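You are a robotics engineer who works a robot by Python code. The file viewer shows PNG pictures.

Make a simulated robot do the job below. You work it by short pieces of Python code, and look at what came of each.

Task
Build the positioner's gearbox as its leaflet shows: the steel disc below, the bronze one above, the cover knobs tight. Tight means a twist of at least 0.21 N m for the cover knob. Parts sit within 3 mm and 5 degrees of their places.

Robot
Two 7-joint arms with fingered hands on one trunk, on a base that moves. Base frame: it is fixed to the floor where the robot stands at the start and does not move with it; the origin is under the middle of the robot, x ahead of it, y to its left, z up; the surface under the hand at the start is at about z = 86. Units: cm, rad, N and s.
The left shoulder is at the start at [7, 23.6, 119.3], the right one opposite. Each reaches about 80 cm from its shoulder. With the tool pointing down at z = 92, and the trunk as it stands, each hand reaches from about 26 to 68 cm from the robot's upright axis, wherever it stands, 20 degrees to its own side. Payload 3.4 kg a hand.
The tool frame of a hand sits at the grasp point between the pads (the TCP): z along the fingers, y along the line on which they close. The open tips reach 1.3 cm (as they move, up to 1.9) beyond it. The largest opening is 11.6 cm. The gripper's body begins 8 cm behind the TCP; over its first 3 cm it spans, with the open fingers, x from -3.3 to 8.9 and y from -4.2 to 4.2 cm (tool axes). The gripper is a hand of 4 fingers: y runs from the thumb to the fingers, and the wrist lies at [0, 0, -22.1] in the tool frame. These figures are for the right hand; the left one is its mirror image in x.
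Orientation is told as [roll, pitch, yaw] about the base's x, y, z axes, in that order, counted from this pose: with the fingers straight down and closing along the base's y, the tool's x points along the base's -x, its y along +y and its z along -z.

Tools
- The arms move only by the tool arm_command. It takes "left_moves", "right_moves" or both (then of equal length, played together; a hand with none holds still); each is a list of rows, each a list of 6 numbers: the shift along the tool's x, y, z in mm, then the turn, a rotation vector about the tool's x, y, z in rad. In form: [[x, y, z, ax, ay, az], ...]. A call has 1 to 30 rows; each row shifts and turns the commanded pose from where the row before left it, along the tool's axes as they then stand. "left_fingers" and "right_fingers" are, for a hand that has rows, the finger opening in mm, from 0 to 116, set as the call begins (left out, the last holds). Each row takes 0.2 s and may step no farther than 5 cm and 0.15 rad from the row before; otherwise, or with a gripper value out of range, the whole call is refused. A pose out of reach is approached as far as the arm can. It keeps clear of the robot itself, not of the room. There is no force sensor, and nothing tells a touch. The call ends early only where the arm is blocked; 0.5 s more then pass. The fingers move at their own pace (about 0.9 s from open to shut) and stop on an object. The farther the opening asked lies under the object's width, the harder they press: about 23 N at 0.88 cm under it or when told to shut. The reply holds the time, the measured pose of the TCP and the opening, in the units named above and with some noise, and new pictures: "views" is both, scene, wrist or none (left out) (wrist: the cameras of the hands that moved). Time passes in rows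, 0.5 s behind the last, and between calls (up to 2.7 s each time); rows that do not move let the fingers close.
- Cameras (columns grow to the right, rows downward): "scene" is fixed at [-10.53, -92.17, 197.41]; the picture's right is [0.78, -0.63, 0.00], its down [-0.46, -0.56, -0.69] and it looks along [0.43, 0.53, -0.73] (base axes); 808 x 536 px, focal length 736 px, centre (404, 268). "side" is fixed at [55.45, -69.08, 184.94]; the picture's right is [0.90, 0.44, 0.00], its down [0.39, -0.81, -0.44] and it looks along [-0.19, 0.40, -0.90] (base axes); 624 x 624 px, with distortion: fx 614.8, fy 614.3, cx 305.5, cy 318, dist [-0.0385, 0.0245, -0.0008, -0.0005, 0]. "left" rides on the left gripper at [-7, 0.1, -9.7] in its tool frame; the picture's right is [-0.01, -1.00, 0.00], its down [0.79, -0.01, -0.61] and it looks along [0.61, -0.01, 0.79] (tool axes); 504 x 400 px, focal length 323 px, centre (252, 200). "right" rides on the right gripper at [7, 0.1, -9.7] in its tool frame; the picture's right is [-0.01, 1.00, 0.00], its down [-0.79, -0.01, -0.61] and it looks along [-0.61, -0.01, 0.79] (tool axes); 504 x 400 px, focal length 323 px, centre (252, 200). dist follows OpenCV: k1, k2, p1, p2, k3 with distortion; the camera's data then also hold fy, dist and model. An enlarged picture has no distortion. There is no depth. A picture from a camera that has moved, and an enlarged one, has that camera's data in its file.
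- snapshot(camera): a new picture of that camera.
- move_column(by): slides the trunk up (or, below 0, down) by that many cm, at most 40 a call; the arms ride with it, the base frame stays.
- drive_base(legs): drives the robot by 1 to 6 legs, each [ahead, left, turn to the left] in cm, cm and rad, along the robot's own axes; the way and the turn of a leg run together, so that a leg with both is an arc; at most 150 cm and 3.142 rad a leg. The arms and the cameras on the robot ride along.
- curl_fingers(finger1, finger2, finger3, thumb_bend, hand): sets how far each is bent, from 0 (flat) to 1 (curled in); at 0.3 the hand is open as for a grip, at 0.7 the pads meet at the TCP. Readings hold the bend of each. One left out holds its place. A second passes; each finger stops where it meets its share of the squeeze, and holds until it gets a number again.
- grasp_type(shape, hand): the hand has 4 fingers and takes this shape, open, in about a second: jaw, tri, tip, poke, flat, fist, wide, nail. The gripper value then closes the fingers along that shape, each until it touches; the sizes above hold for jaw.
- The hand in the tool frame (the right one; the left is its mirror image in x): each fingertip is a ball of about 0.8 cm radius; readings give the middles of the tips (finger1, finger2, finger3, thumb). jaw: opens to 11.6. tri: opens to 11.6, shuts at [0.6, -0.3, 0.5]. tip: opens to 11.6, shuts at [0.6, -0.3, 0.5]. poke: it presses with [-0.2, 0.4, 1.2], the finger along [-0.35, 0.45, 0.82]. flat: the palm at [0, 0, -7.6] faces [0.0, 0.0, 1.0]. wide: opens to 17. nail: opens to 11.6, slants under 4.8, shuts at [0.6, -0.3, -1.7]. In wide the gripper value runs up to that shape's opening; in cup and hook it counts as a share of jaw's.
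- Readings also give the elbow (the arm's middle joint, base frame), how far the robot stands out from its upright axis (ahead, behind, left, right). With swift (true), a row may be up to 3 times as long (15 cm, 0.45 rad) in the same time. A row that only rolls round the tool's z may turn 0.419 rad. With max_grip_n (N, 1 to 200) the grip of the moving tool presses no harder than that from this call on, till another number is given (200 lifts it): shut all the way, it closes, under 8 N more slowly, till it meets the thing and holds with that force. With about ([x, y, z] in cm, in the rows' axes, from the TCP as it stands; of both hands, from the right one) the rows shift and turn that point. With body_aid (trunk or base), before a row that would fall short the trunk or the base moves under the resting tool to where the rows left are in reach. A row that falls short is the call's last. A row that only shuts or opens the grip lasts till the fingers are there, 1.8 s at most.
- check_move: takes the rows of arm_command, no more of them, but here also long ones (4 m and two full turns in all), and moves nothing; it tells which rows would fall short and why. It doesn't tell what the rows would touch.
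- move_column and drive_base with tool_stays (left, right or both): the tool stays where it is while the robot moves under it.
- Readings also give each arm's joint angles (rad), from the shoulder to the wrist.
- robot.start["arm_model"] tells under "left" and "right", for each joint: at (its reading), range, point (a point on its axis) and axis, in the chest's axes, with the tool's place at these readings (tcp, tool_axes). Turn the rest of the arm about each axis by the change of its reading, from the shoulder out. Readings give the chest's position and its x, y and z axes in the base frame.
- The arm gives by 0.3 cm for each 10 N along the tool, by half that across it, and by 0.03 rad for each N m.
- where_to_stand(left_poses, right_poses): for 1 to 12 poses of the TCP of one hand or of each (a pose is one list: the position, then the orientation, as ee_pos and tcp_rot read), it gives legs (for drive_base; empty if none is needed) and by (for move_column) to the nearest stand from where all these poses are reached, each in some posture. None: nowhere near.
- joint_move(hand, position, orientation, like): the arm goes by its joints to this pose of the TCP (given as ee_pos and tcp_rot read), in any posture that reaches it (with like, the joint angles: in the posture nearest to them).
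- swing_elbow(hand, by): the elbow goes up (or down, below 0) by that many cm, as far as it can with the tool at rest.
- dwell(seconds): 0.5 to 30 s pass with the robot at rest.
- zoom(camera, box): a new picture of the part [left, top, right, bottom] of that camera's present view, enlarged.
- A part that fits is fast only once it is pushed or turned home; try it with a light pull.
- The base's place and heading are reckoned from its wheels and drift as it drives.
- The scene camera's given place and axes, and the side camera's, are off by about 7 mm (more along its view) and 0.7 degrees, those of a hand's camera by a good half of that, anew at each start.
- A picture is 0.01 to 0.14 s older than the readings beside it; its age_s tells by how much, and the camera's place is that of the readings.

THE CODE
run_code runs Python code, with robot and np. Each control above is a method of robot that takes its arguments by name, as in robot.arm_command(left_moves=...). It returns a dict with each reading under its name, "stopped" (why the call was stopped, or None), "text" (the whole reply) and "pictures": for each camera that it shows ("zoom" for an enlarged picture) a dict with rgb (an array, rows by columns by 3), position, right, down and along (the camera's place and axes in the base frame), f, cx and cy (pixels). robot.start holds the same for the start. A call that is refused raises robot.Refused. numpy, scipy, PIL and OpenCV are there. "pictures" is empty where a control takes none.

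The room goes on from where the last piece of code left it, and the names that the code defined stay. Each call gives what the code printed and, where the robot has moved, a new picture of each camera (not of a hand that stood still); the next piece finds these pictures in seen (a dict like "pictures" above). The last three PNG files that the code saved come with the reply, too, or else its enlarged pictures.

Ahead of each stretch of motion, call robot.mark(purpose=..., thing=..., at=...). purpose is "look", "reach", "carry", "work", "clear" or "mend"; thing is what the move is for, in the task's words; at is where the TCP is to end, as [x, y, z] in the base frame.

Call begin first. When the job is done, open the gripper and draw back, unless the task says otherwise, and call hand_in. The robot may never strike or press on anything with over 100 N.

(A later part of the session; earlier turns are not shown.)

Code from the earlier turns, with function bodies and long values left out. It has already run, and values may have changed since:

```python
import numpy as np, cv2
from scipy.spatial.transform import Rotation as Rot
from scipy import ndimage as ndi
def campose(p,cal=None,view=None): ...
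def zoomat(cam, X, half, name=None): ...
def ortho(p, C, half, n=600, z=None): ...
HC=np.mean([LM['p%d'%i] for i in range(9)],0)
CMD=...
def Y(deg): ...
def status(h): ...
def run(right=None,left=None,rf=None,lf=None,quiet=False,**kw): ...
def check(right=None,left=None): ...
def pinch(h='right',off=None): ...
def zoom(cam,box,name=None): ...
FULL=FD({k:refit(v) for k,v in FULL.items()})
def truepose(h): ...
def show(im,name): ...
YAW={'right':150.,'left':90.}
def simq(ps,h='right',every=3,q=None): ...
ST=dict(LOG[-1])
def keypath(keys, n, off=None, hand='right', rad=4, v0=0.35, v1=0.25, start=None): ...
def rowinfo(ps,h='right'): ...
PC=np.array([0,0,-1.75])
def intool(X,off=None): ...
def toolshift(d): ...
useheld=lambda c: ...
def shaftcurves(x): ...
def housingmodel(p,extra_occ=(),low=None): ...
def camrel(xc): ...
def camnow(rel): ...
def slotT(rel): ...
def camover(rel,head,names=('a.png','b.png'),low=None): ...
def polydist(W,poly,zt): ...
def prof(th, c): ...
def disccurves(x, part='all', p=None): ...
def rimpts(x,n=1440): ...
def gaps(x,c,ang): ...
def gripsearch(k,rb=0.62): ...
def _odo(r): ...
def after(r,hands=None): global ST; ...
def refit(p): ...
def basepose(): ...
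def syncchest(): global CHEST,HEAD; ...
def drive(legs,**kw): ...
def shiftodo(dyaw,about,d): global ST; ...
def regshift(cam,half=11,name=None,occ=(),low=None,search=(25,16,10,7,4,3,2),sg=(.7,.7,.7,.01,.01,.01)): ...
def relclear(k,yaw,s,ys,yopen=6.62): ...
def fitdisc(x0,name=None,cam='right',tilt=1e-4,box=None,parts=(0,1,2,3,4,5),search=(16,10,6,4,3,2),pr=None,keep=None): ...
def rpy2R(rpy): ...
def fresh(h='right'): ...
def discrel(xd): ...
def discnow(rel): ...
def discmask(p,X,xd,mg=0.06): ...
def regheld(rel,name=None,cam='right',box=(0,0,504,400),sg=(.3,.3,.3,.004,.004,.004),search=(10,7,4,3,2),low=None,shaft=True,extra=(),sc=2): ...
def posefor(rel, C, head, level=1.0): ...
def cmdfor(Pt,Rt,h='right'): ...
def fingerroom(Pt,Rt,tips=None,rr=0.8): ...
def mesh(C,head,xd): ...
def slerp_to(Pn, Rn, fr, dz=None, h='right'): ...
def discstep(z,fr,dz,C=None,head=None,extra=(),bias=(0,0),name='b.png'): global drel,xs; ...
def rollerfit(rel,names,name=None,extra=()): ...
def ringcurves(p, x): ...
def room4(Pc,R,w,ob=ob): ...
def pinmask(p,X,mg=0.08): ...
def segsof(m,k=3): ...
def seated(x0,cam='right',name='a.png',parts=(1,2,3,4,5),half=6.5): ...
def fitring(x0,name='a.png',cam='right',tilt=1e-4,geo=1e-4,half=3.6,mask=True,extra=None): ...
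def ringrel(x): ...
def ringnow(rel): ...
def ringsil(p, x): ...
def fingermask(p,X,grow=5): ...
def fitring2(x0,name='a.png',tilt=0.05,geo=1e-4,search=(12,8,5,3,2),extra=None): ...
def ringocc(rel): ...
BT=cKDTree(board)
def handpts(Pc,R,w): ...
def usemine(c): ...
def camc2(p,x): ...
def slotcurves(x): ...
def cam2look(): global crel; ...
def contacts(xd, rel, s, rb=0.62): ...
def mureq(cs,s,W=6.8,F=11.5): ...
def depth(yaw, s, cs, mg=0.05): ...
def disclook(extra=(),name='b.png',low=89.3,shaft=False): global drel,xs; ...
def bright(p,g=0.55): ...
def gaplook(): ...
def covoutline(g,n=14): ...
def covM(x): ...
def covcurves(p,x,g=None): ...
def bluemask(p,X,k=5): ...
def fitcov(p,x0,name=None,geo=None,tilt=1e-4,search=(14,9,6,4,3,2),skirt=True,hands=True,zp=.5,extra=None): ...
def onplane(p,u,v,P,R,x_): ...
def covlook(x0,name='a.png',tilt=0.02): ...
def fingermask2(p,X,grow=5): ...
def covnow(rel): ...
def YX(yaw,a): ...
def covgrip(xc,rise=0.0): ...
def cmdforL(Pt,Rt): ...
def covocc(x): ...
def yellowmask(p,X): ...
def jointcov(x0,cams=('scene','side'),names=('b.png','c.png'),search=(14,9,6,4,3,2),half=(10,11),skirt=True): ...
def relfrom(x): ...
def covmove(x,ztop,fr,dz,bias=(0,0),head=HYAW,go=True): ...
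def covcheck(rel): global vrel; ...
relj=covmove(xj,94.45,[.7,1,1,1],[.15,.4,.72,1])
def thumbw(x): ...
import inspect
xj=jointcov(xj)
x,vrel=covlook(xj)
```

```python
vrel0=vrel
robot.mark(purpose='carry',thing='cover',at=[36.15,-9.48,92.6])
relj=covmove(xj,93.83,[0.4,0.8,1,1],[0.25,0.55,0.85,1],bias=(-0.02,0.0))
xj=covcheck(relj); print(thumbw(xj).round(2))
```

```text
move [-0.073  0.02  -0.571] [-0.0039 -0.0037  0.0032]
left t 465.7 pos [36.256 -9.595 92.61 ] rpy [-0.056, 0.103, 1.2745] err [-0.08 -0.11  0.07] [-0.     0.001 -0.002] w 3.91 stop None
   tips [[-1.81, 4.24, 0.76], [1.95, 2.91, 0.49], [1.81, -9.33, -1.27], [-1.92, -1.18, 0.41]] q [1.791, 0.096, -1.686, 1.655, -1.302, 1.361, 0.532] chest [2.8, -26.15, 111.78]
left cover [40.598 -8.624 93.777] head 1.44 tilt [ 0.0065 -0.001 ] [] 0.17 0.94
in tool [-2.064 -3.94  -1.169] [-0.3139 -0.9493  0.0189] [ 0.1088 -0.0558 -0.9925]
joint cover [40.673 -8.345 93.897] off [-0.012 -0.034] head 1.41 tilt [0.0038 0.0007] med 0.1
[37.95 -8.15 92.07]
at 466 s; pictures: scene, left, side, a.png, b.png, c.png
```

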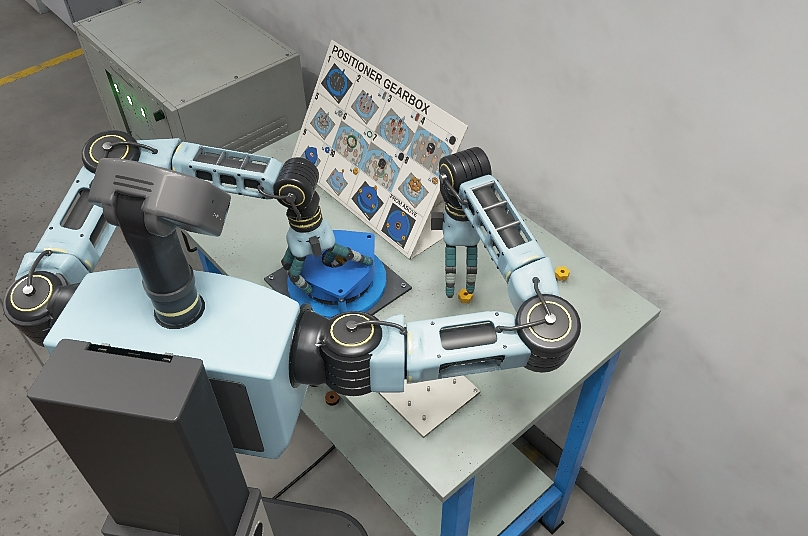

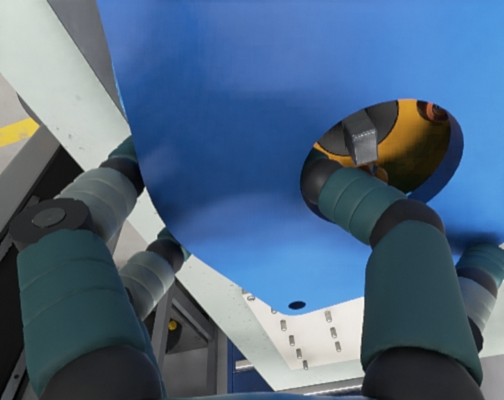

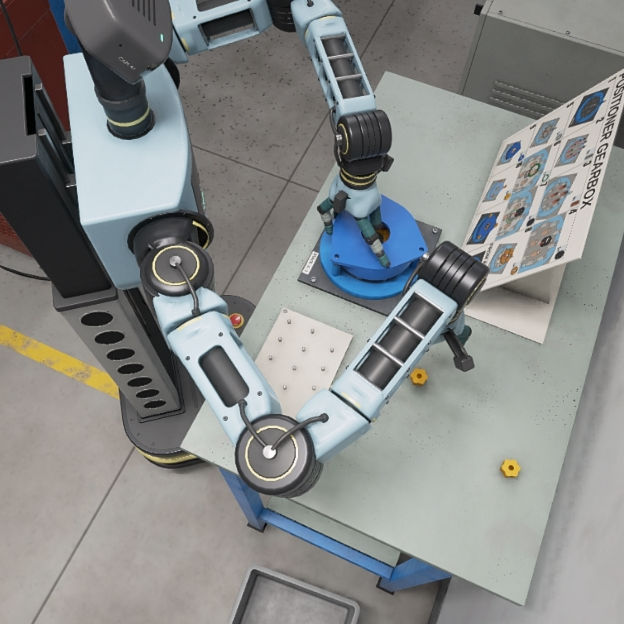

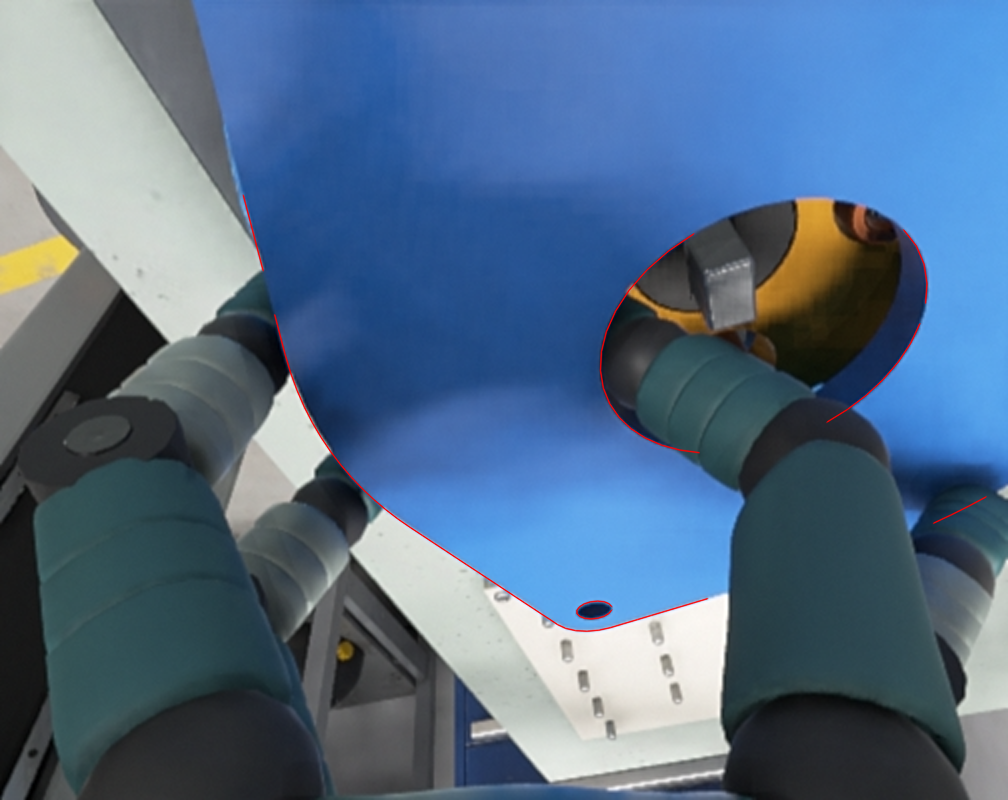

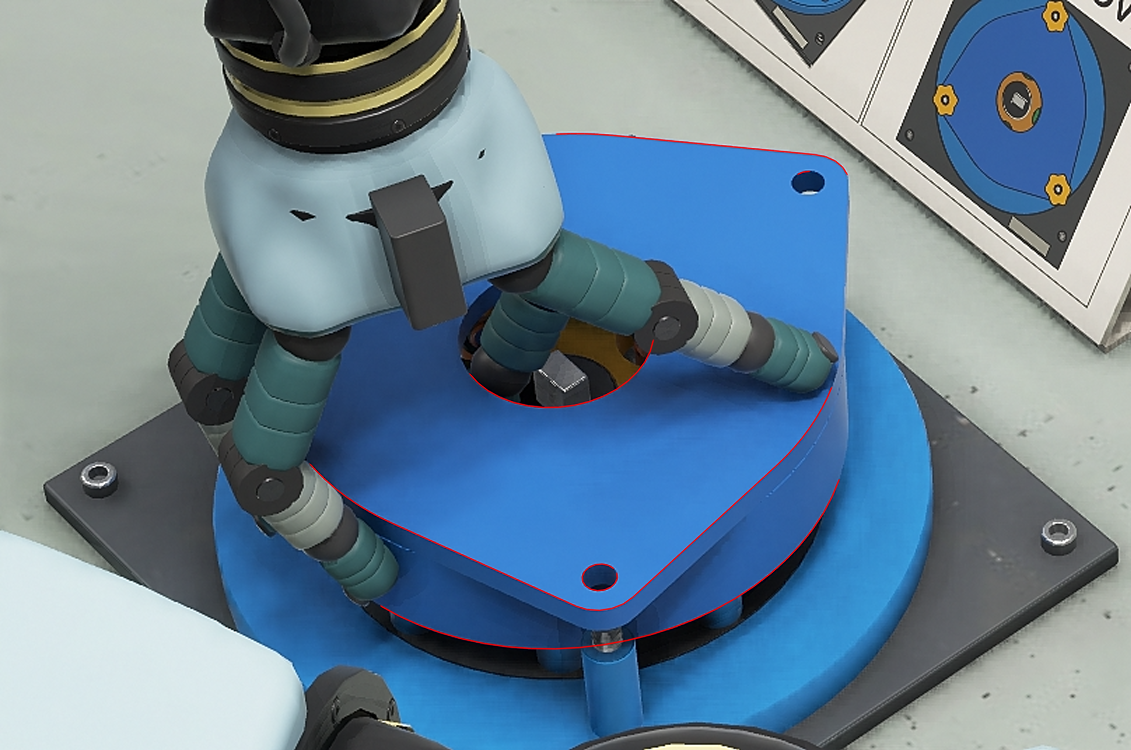

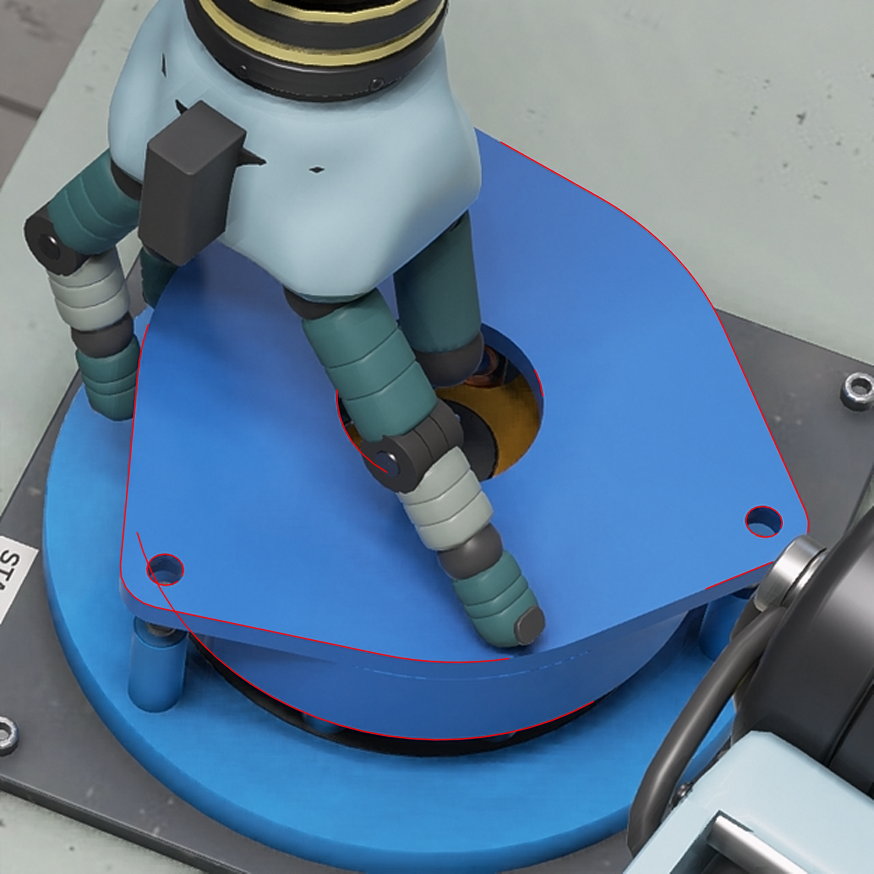

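```python
vrel0=vrel; relj=relfrom(xj)
robot.mark(purpose='carry',thing='cover',at=[36.25,-9.55,92.6])
r=robot.curl_fingers(finger1=0.452,finger2=0.543,thumb_bend=0.63,hand='left'); after(r); print(r['text'][:900]); status('left')
fresh('left')
zoomat('scene',xj[:3]-[0,0,1.5],10,'b.png'); zoomat('side',xj[:3]-[0,0,1.5],11,'c.png'); zoom('left',[0,0,504,400],'a.png')
```

```text
clock: 467.1
left_ee_pos: [36.42, -9.45, 92.71]
left_tcp_rot: [-0.066, 0.096, 1.276]
left_grip_width: 4.85
left_shape: fingers
left_bend: [0.44, 0.54, 0.0, 0.64]
left_fingertips: [[-1.94, 4.52, 0.3], [1.85, 3.13, 0.39], [1.91, -9.34, -1.23], [-1.85, -1.82, 0.55]]
left_joint angles: [1.792, 0.098, -1.688, 1.662, -1.311, 1.353, 0.538]
left_elbow: [12.96, 13.46, 117.28]
right_ee_pos: [56.11, -26.8, 97.08]
right_tcp_rot: [-0.003, -0.002, 2.447]
right_grip_width: 9.9
right_shape: fingers
right_bend: [0.36, 0.28, 0.28, 0.36]
right_fingertips: [[1.9, 5.65, 0.57], [-1.86, 6.76, 0.43], [-1.84, -6.82, 0.4], [1.88, -5.77, 0.49]]
right_joint angles: [1.497, 1.377, -1.253, 1.997, -1.484, 1.796, 0.454]
right_elbow: [45.86, -54.53, 111.91]
trunk travel left (down, up): [-62.6, 31.4]
robot x, y, heading: [2.21, -26.58, 0.705]
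stands out: [48.4, 26.3, 29.8, 56.7]
chest position: [2.56, -26.22, 111.9]
che
left t 467.1 pos [36.296 -9.505 92.71 ] rpy [-0.066, 0.096, 1.2725] err [-0.04 -0.02  0.17] [ 0.003 -0.011 -0.003] w 4.85 stop None
   tips [[-1.94, 4.52, 0.3], [1.85, 3.13, 0.39], [1.91, -9.34, -1.23], [-1.85, -1.82, 0.55]] q [1.792, 0.098, -1.688, 1.662, -1.311, 1.353, 0.538] chest [2.56, -26.22, 111.9]
at 467 s; pictures: scene, left, side, b.png, c.png, a.png
```

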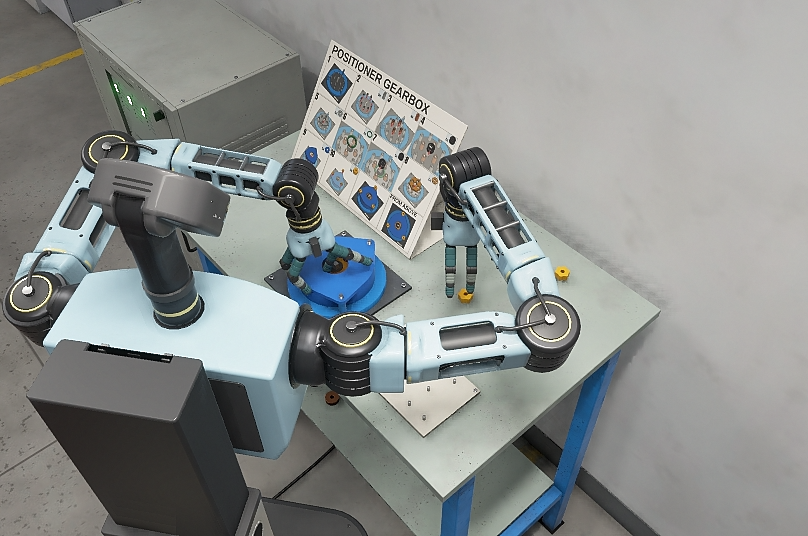

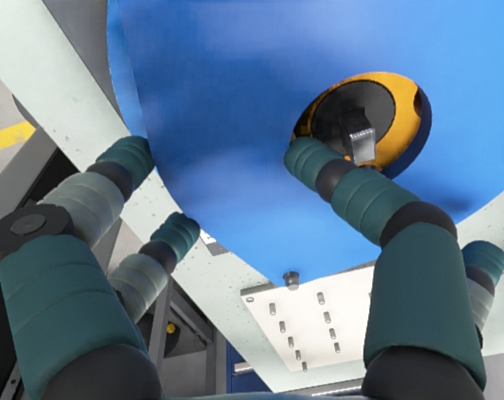

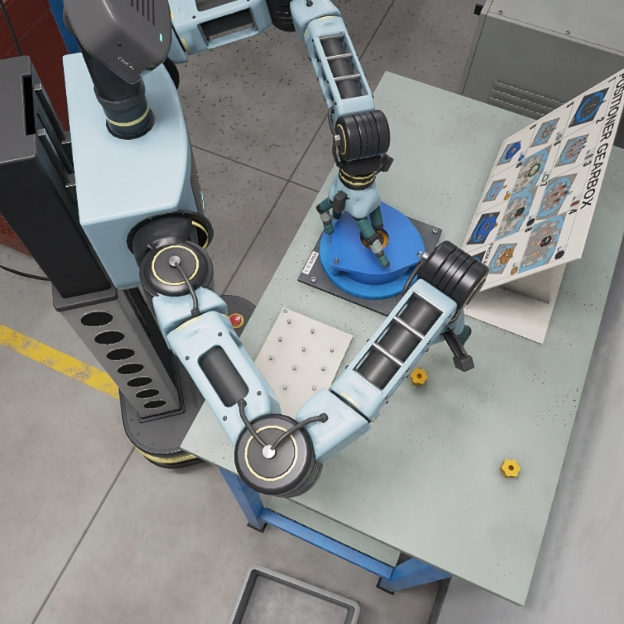

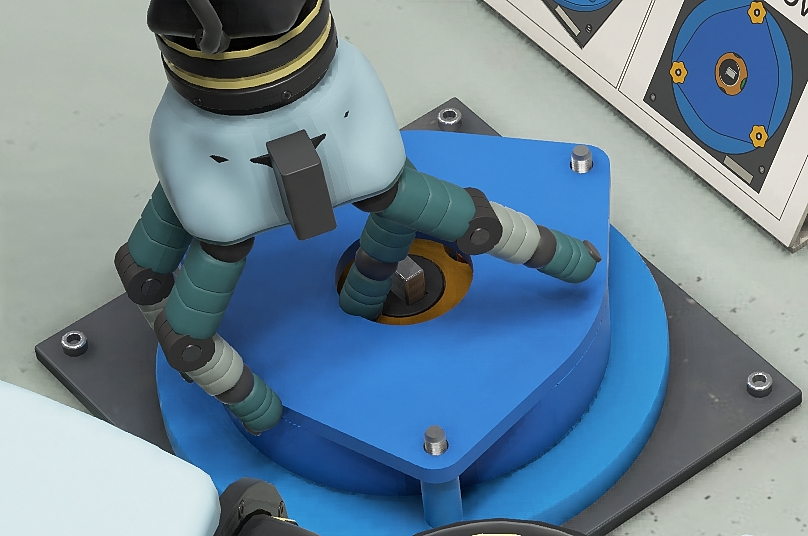

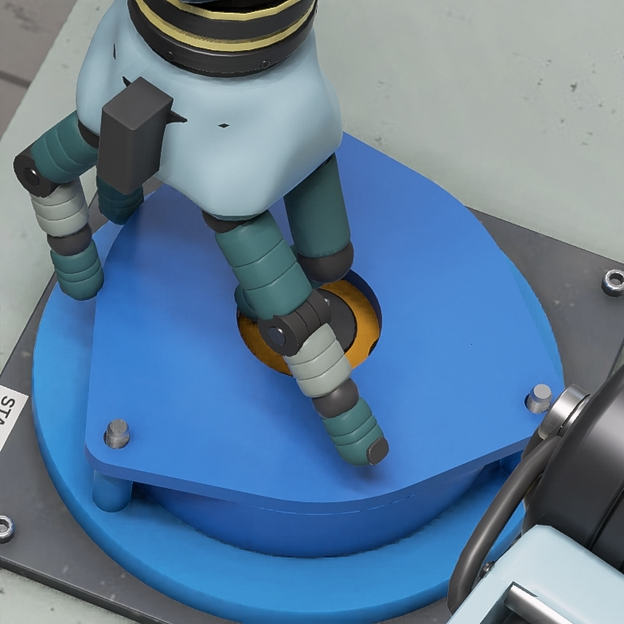

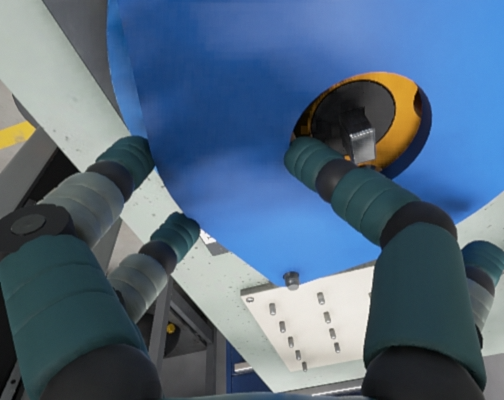

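```python
xs=jointcov(np.r_[HC[:2],91.9,np.radians(1.5),0,0]); Pq,Rq=truepose('left')
for c in ST['left_fingertips']:
    B=Pq+Rq@np.array(c); print(B.round(2),np.hypot(*(B[:2]-HC[:2])).round(2))
print(r['text'])
```

```text
joint cover [40.649 -8.345 92.067] off [-0.036 -0.034] head 1.66 tilt [-0.0017 -0.0003] med 0.12
[32.55 -6.39 91.93] 8.35
[ 32.78 -10.41  92.3 ] 8.18
[ 44.62 -13.87  94.72] 6.81
[38.6  -8.33 92.11] 2.09
clock: 467.1
left_ee_pos: [36.42, -9.45, 92.71]
left_tcp_rot: [-0.066, 0.096, 1.276]
left_grip_width: 4.85
left_shape: fingers
left_bend: [0.44, 0.54, 0.0, 0.64]
left_fingertips: [[-1.94, 4.52, 0.3], [1.85, 3.13, 0.39], [1.91, -9.34, -1.23], [-1.85, -1.82, 0.55]]
left_joint angles: [1.792, 0.098, -1.688, 1.662, -1.311, 1.353, 0.538]
left_elbow: [12.96, 13.46, 117.28]
right_ee_pos: [56.11, -26.8, 97.08]
right_tcp_rot: [-0.003, -0.002, 2.447]
right_grip_width: 9.9
right_shape: fingers
right_bend: [0.36, 0.28, 0.28, 0.36]
right_fingertips: [[1.9, 5.65, 0.57], [-1.86, 6.76, 0.43], [-1.84, -6.82, 0.4], [1.88, -5.77, 0.49]]
right_joint angles: [1.497, 1.377, -1.253, 1.997, -1.484, 1.796, 0.454]
right_elbow: [45.86, -54.53, 111.91]
trunk travel left (down, up): [-62.6, 31.4]
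robot x, y, heading: [2.21, -26.58, 0.705]
stands out: [48.4, 26.3, 29.8, 56.7]
chest position: [2.56, -26.22, 111.9]
chest axes: [[0.763, 0.6464, -0.0025], [-0.6464, 0.763, 0.0016], [0.0029, 0.0004, 1.0]]
at 467 s; pictures: b.png, c.png
```

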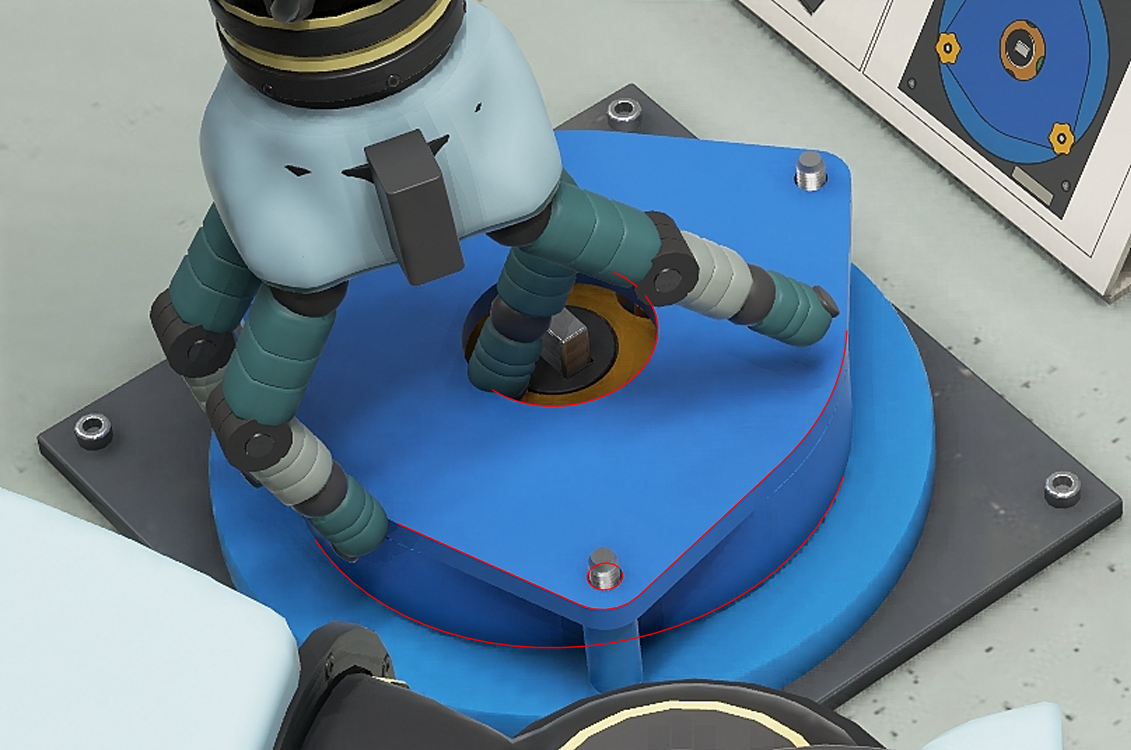

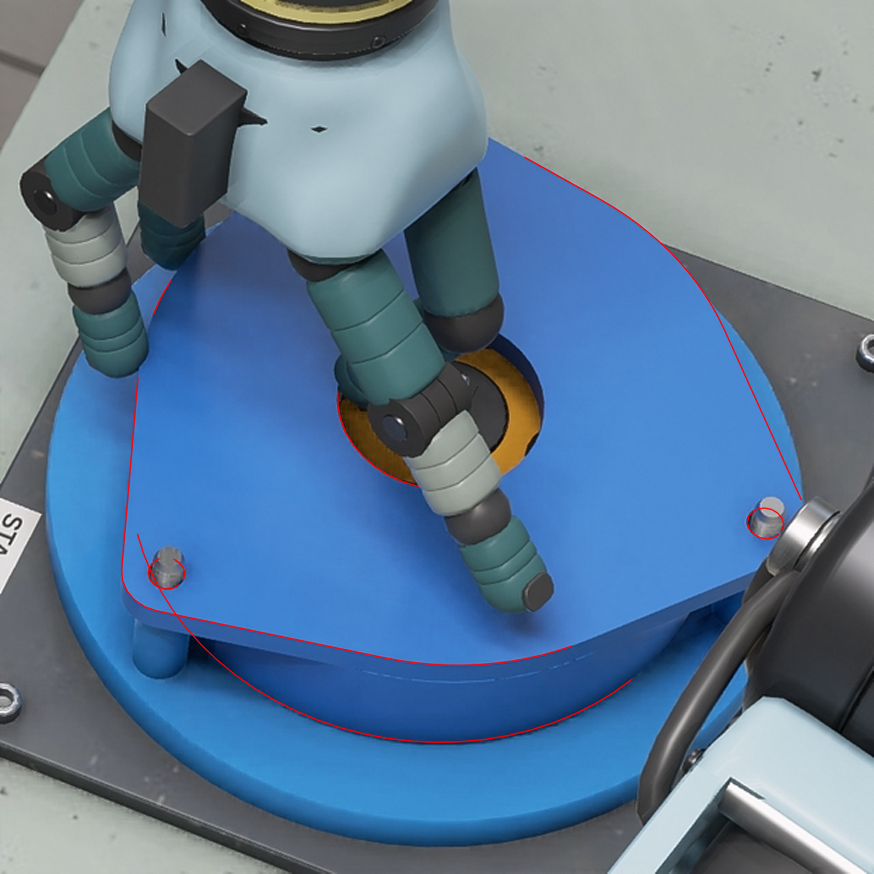

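```python
robot.mark(purpose='clear',thing='cover',at=[27,16,106])
r=robot.curl_fingers(finger1=0.40,finger2=0.50,thumb_bend=0.615,hand='left'); after(r); status('left')
P0,R0l=CMD['left']
# up, then out to the left, levelling the hand on the way
keys=np.array([[0,0,0],[0,0,6.5],[-9.3,25.5,13.4]],float)
s=np.r_[0,np.cumsum(np.linalg.norm(np.diff(keys,axis=0),axis=1))]; L=s[-1]; u=np.linspace(0,L,600)
C=np.stack([np.interp(u,s,keys[:,i]) for i in range(3)],1); m=int(3.0/L*600)
ext=np.vstack([2*C[0]-C[m:0:-1],C,2*C[-1]-C[-2:-m-2:-1]]); C=ndi.uniform_filter1d(ext,2*m+1,axis=0)[m:-m]
n=14; t=(np.arange(n)+.5)/n; v=np.minimum(1,np.minimum(.15+.85*t/.3,.25+.75*(1-t)/.25)); f=np.cumsum(v)/v.sum()
Rn=Y(60); rv=Rot.from_matrix(Rn@R0l.T).as_rotvec()
ps=[(P0+np.array([np.interp(fi*L,u,C[:,i]) for i in range(3)]),Rot.from_rotvec(rv*np.clip((fi*L-4)/(L-4),0,1)).as_matrix()@R0l) for fi in f]
for p_,_ in ps[:6]: print((p_-P0).round(2))
rowinfo(ps,'left'); print(check(left=ps)[:300])
psL=ps
```

```text
left t 468.5 pos [36.316 -9.485 92.85 ] rpy [-0.062, 0.101, 1.2705] err [-0.02  0.    0.31] [-0.    -0.005 -0.005] w 6.14 stop None
   tips [[-1.89, 5.17, 0.46], [1.92, 3.75, 0.39], [1.91, -9.34, -1.23], [-1.9, -2.5, 0.63]] q [1.791, 0.098, -1.684, 1.656, -1.306, 1.354, 0.531] chest [2.53, -26.26, 111.9]
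[0.   0.   0.79]
[0.   0.   2.22]
[-0.02  0.05  4.25]
[-0.34  0.94  6.23]
[-1.22  3.33  7.4 ]
[-2.26  6.21  8.18]
max step 32.0 max turn 0.027 n 14
every row is in reach
left fingertips at the last pose, as now bent (base frame): [[23.4, 20.2, 105.5], [22.8, 16.2, 105.6], [34.0, 9.8, 107.2], [30.0, 16.5, 105.4]]
at 468 s; pictures: scene, left, side
```

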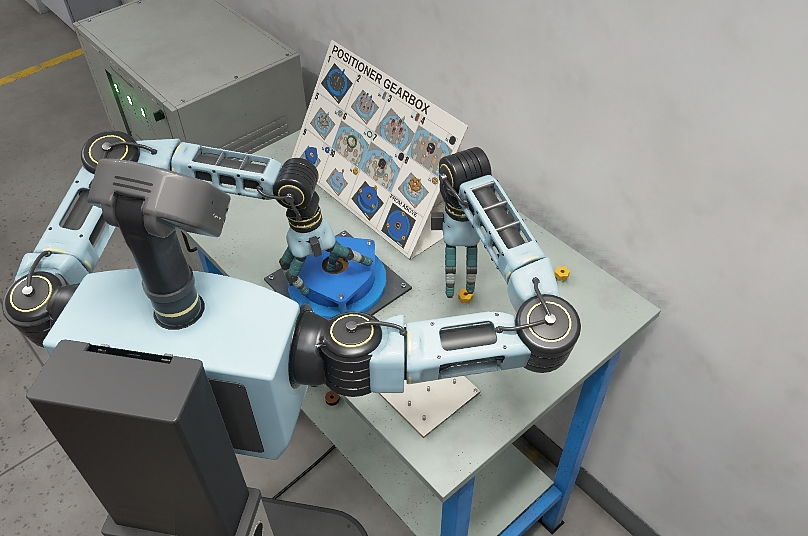

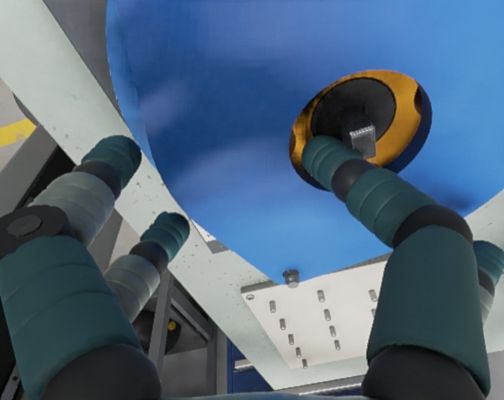

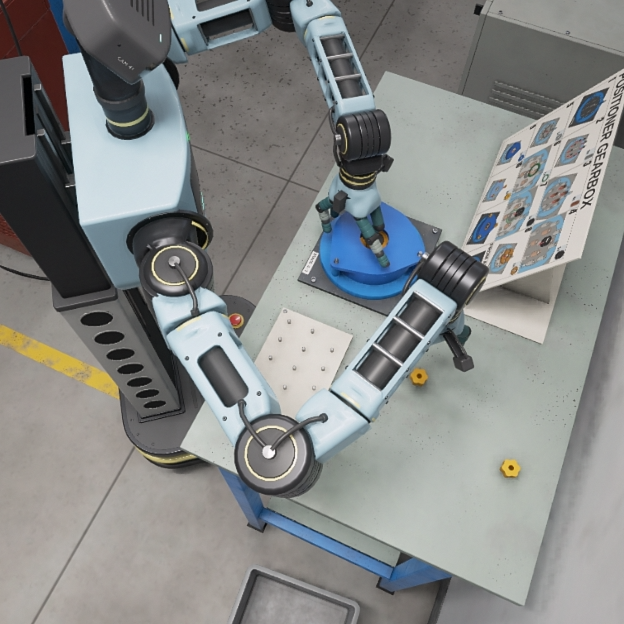

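```python
KN={'n0':np.array([50.24,-38.46,-8.2]),'n1':np.array([57.56,-27.62,13.5]),'n2':np.array([76.36,-35.71,19.0])}
STUD={'s0':np.array([49.26,-8.07]),'s1':np.array([36.19,-1.01]),'s2':np.array([36.6,-15.86])}
p0=pinch('right',PC); print(p0, YAW['right'])
tgt=np.r_[KN['n1'][:2]+[0.03,-0.15],90.0]
psR=keypath([(p0,140,0),(tgt+[0,0,2.0],250,0),(tgt,283.5,0)],22,off=PC,rad=3,v0=.45,v1=.35)
rowinfo(psR); q=simq(psR,every=5)
print(min((BT.query(handpts(P+R@PC,R,2.5)[0])[0]-handpts(P+R@PC,R,2.5)[1]).min() for P,R in psR))
print(check(right=psR,left=psL+[psL[-1]]*(len(psR)-len(psL)))[:400])
```

```text
[ 56.   -27.    98.75] 140
max step 5.0 max turn 0.132 n 22
0 [ 1.48  1.39 -1.26  1.99 -1.49  1.78  0.36] 0.02 elbow [ 45. -55. 112.] wrist [ 56. -27. 119.]
5 [ 1.45  1.4  -1.28  1.98 -1.52  1.73 -0.22] 0.01 elbow [ 45. -55. 112.] wrist [ 57. -27. 117.]
10 [ 1.4   1.42 -1.31  1.98 -1.56  1.67 -0.9 ] 0.01 elbow [ 45. -55. 112.] wrist [ 57. -28. 115.]
15 [ 1.37  1.42 -1.34  1.96 -1.59  1.6  -1.58] 0.01 elbow [ 45. -56. 111.] wrist [ 58. -28. 112.]
20 [ 1.34  1.42 -1.37  1.96 -1.61  1.56 -2.08] 0.0 elbow [ 45. -56. 111.] wrist [ 58. -28. 111.]
21 [ 1.33  1.42 -1.37  1.96 -1.61  1.55 -2.14] 0.0 elbow [ 45. -56. 111.] wrist [ 58. -28. 110.]
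5.560049996921169
every row is in reach
left fingertips at the last pose, as now bent (base frame): [[23.4, 20.2, 105.5], [22.8, 16.2, 105.6], [34.0, 9.8, 107.2], [30.0, 16.5, 105.4]]
right fingertips at the last pose, as now bent (base frame): [[62.8, -24.2, 87.9], [64.8, -27.6, 88.0], [51.6, -30.8, 88.0], [51.7, -26.9, 87.9]]
at 468 s; pictures: scene, side
```

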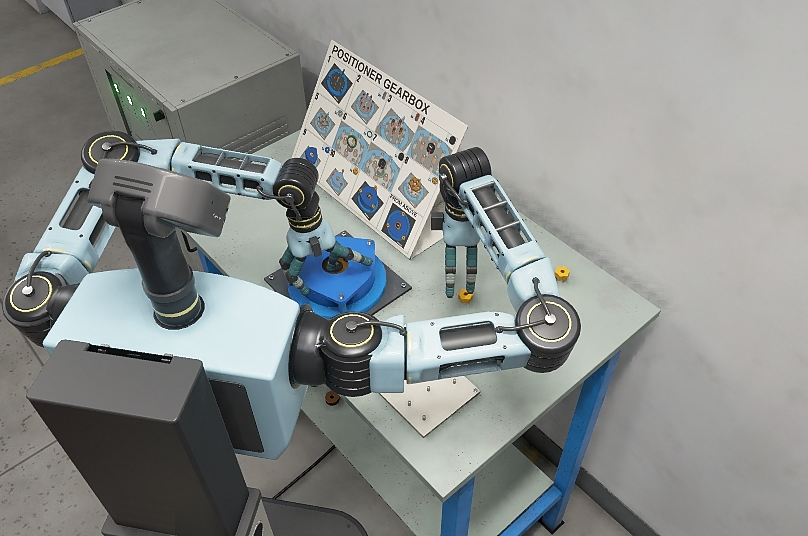

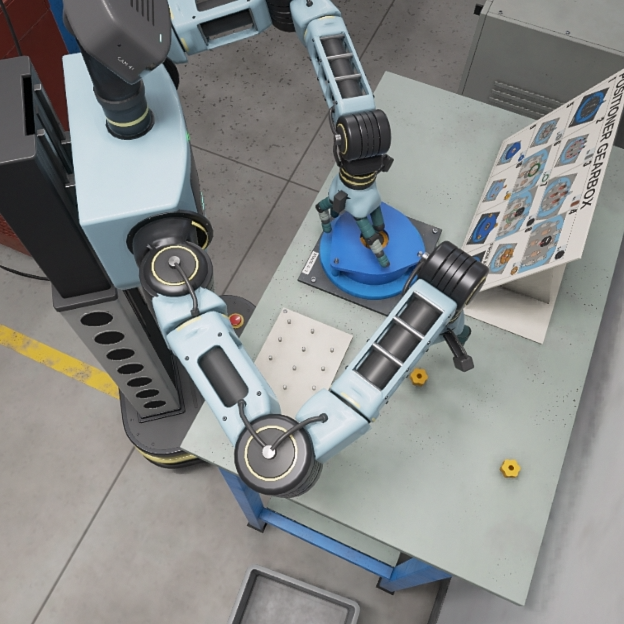

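```python
robot.mark(purpose='clear',thing='cover',at=[27,16,106])
run(left=psL); YAW['left']=60
fresh('left'); fresh('right')
xs=jointcov(np.r_[HC[:2],92.0,np.radians(1.5),0,0])
```

```text
left t 471.7 pos [ 26.816  16.108 106.01 ] rpy [-0.006, 0.002, 1.0495] err [-0.22  0.1   0.07] [-0.005 -0.004  0.002] w 6.05 stop None
   tips [[-1.89, 5.17, 0.46], [1.92, 3.75, 0.39], [1.91, -9.34, -1.23], [-1.93, -2.43, 0.63]] q [1.965, 0.735, -1.569, 1.691, -1.241, 1.791, -0.225] chest [2.46, -26.38, 111.98]
joint cover [40.638 -8.356 92.089] off [-0.047 -0.045] head 1.65 tilt [-0.001  -0.0009] med 0.17
at 472 s; pictures: scene, left, side, b.png, c.png
```

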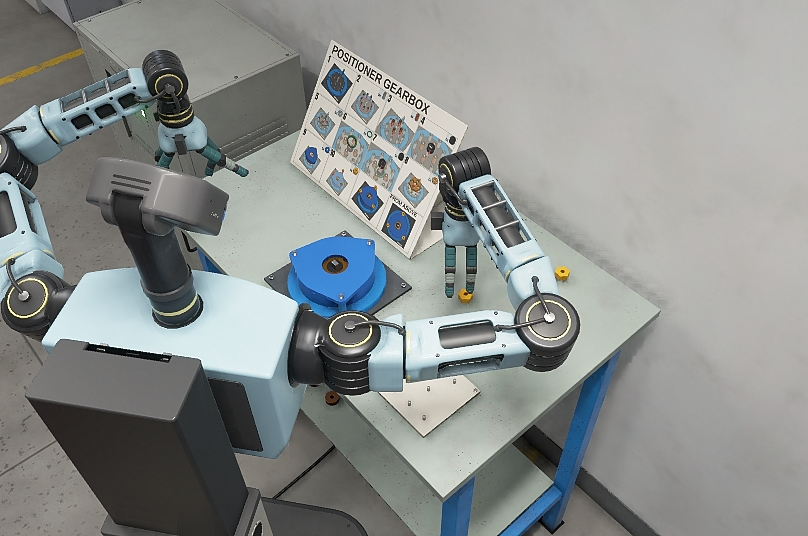

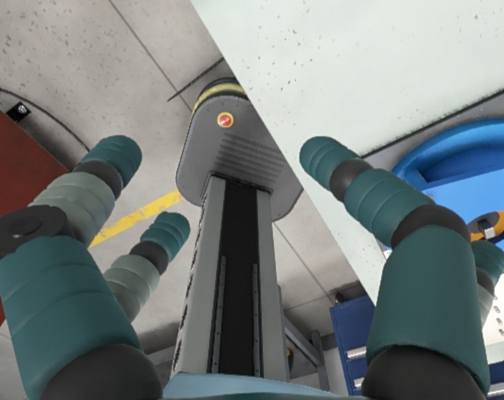

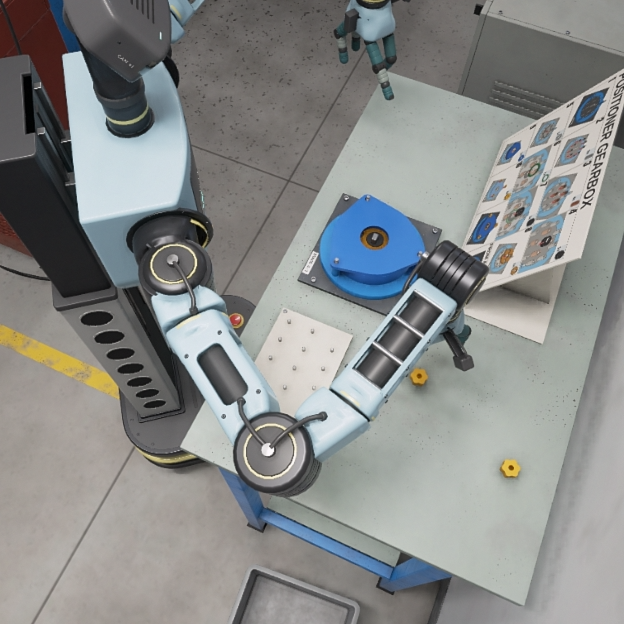

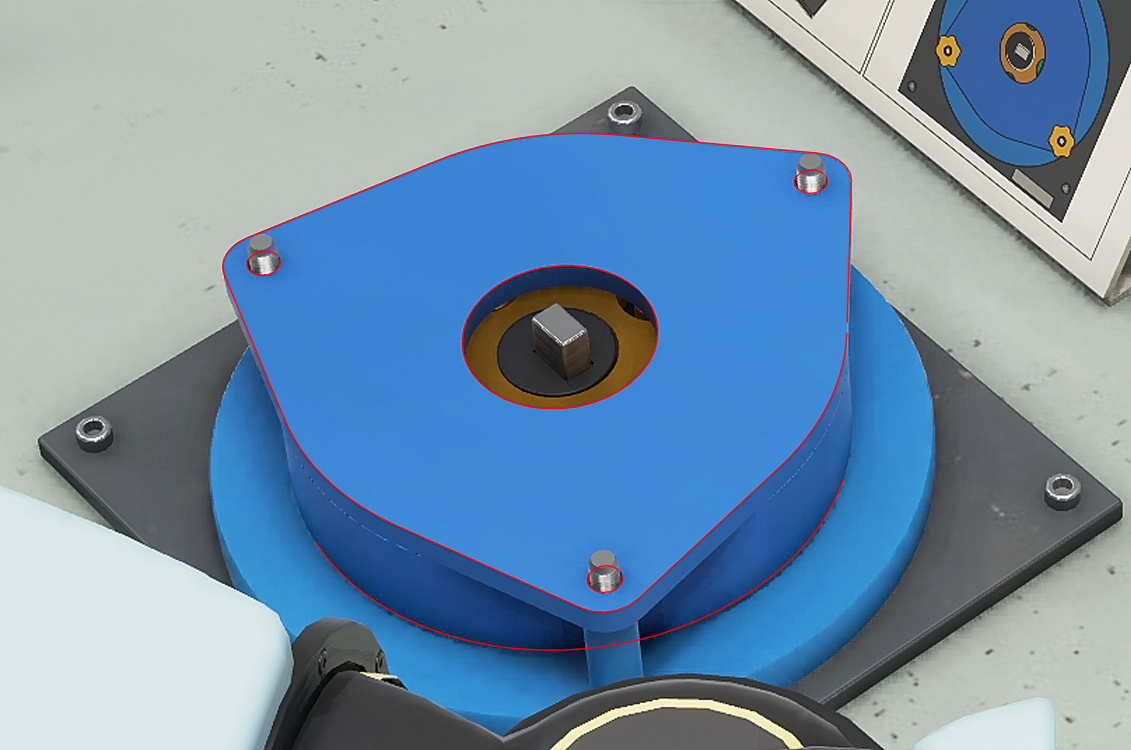

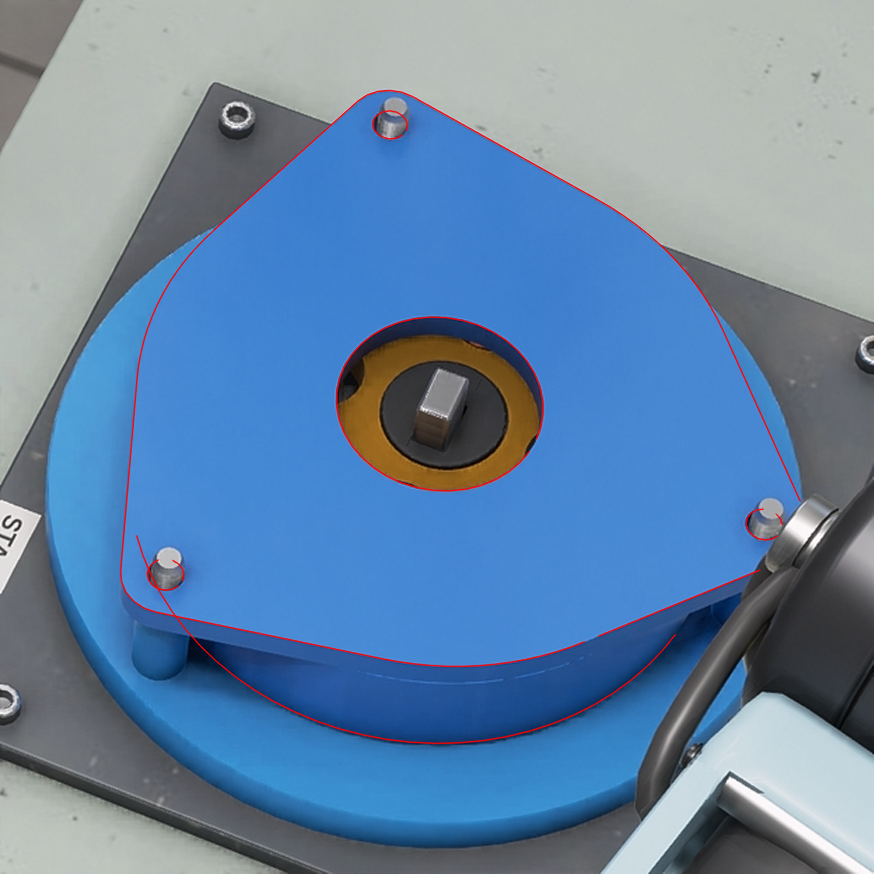

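```python
p1=zoomat('scene',[37.0,-14.5,89.5],3.5); show(bright(p1['rgb']) if False else p1['rgb'],'a.png')
p2=zoomat('side',[39.5,-15.0,89.3],4.0); show(p2['rgb'],'b.png')
o,_=campose(FULL['right']); print(o)
p3=zoomat('right',[44,-12,90],8); show(p3['rgb'],'c.png')
```

```text
[ 61.0999 -31.6413 106.7124]
at 472 s; pictures: a.png, b.png, c.png
```

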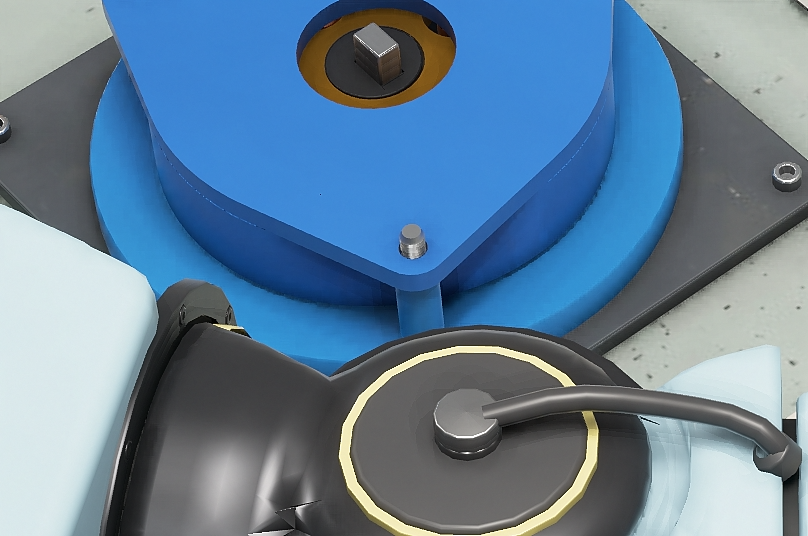

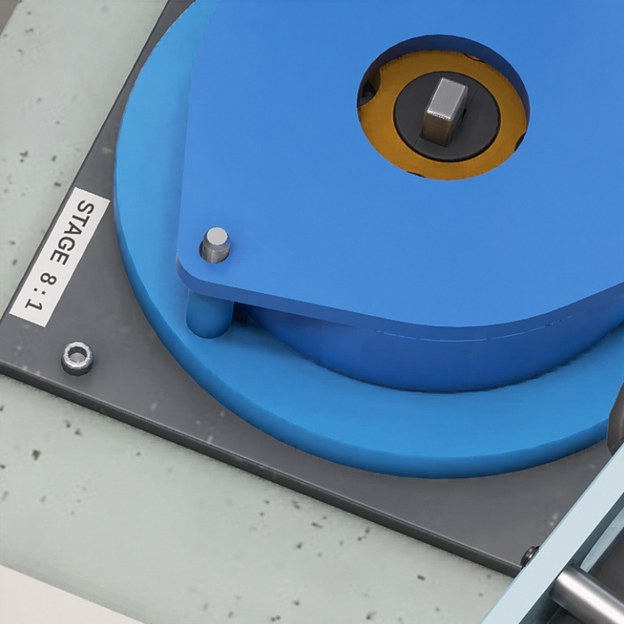

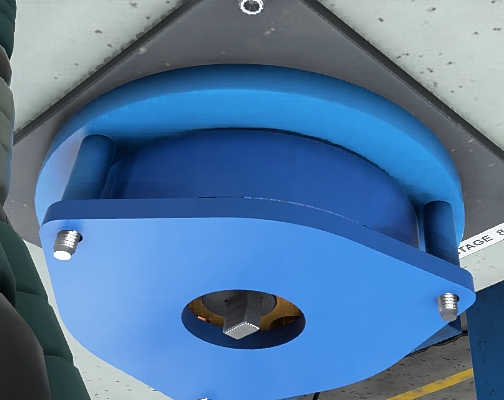

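```python
robot.mark(purpose='reach',thing='cover knob',at=[57.56,-27.62,85.4])
r=robot.grasp_type(shape='nail',hand='right'); after(r)
run(right=psR,rf=26,max_grip_n=200); YAW['right']=283.5
fresh('right')
pk=zoomat('right',np.r_[KN['n1'][:2],87.3],4,'a.png')
```

```text
right t 477.5 pos [ 57.533 -27.48   88.47 ] rpy [-0.0, 0.001, -1.3365] err [-0.06  0.29  0.22] [ 0.001  0.    -0.001] w 2.6 stop None
   tips [[1.88, 2.06, -1.77], [-2.04, 2.06, -1.69], [-1.82, -2.11, -1.76], [1.94, -2.06, -1.76]] q [1.288, 1.408, -1.306, 1.97, -1.621, 1.573, -2.121] chest [2.47, -26.38, 111.98]
at 478 s; pictures: scene, right, side, a.png
```

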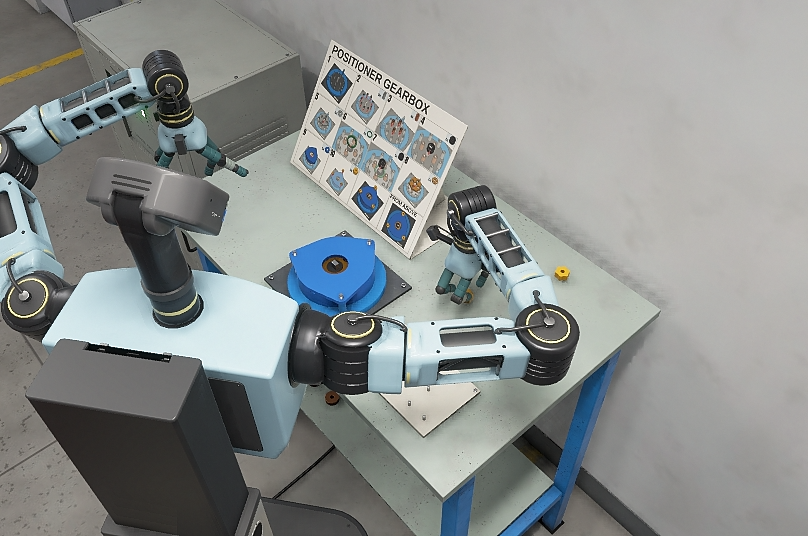

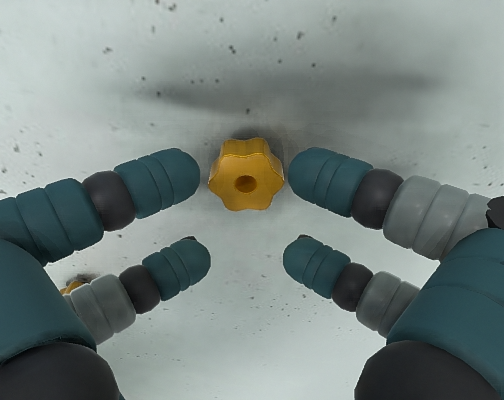

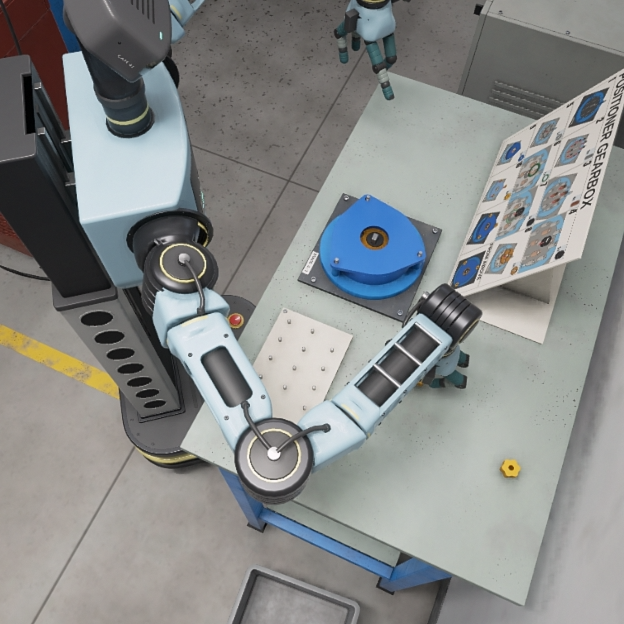

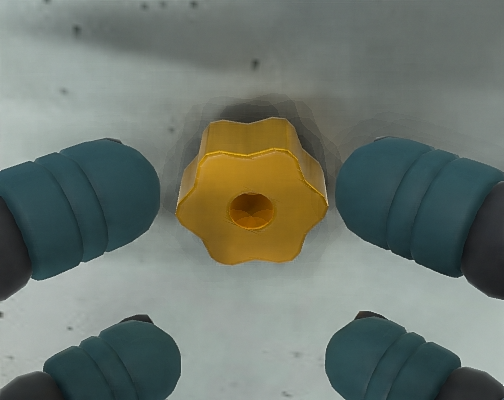

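```python
pk=zoomat('right',np.r_[KN['n1'][:2],87.3],2.0)
im=ortho(pk,np.r_[KN['n1'][:2],87.69],2.0,n=800); show(im,'b.png'); show(cv2.resize(pk['rgb'],None,fx=2,fy=2,interpolation=cv2.INTER_CUBIC),'a.png')
```

```text
at 478 s; pictures: b.png, a.png
```

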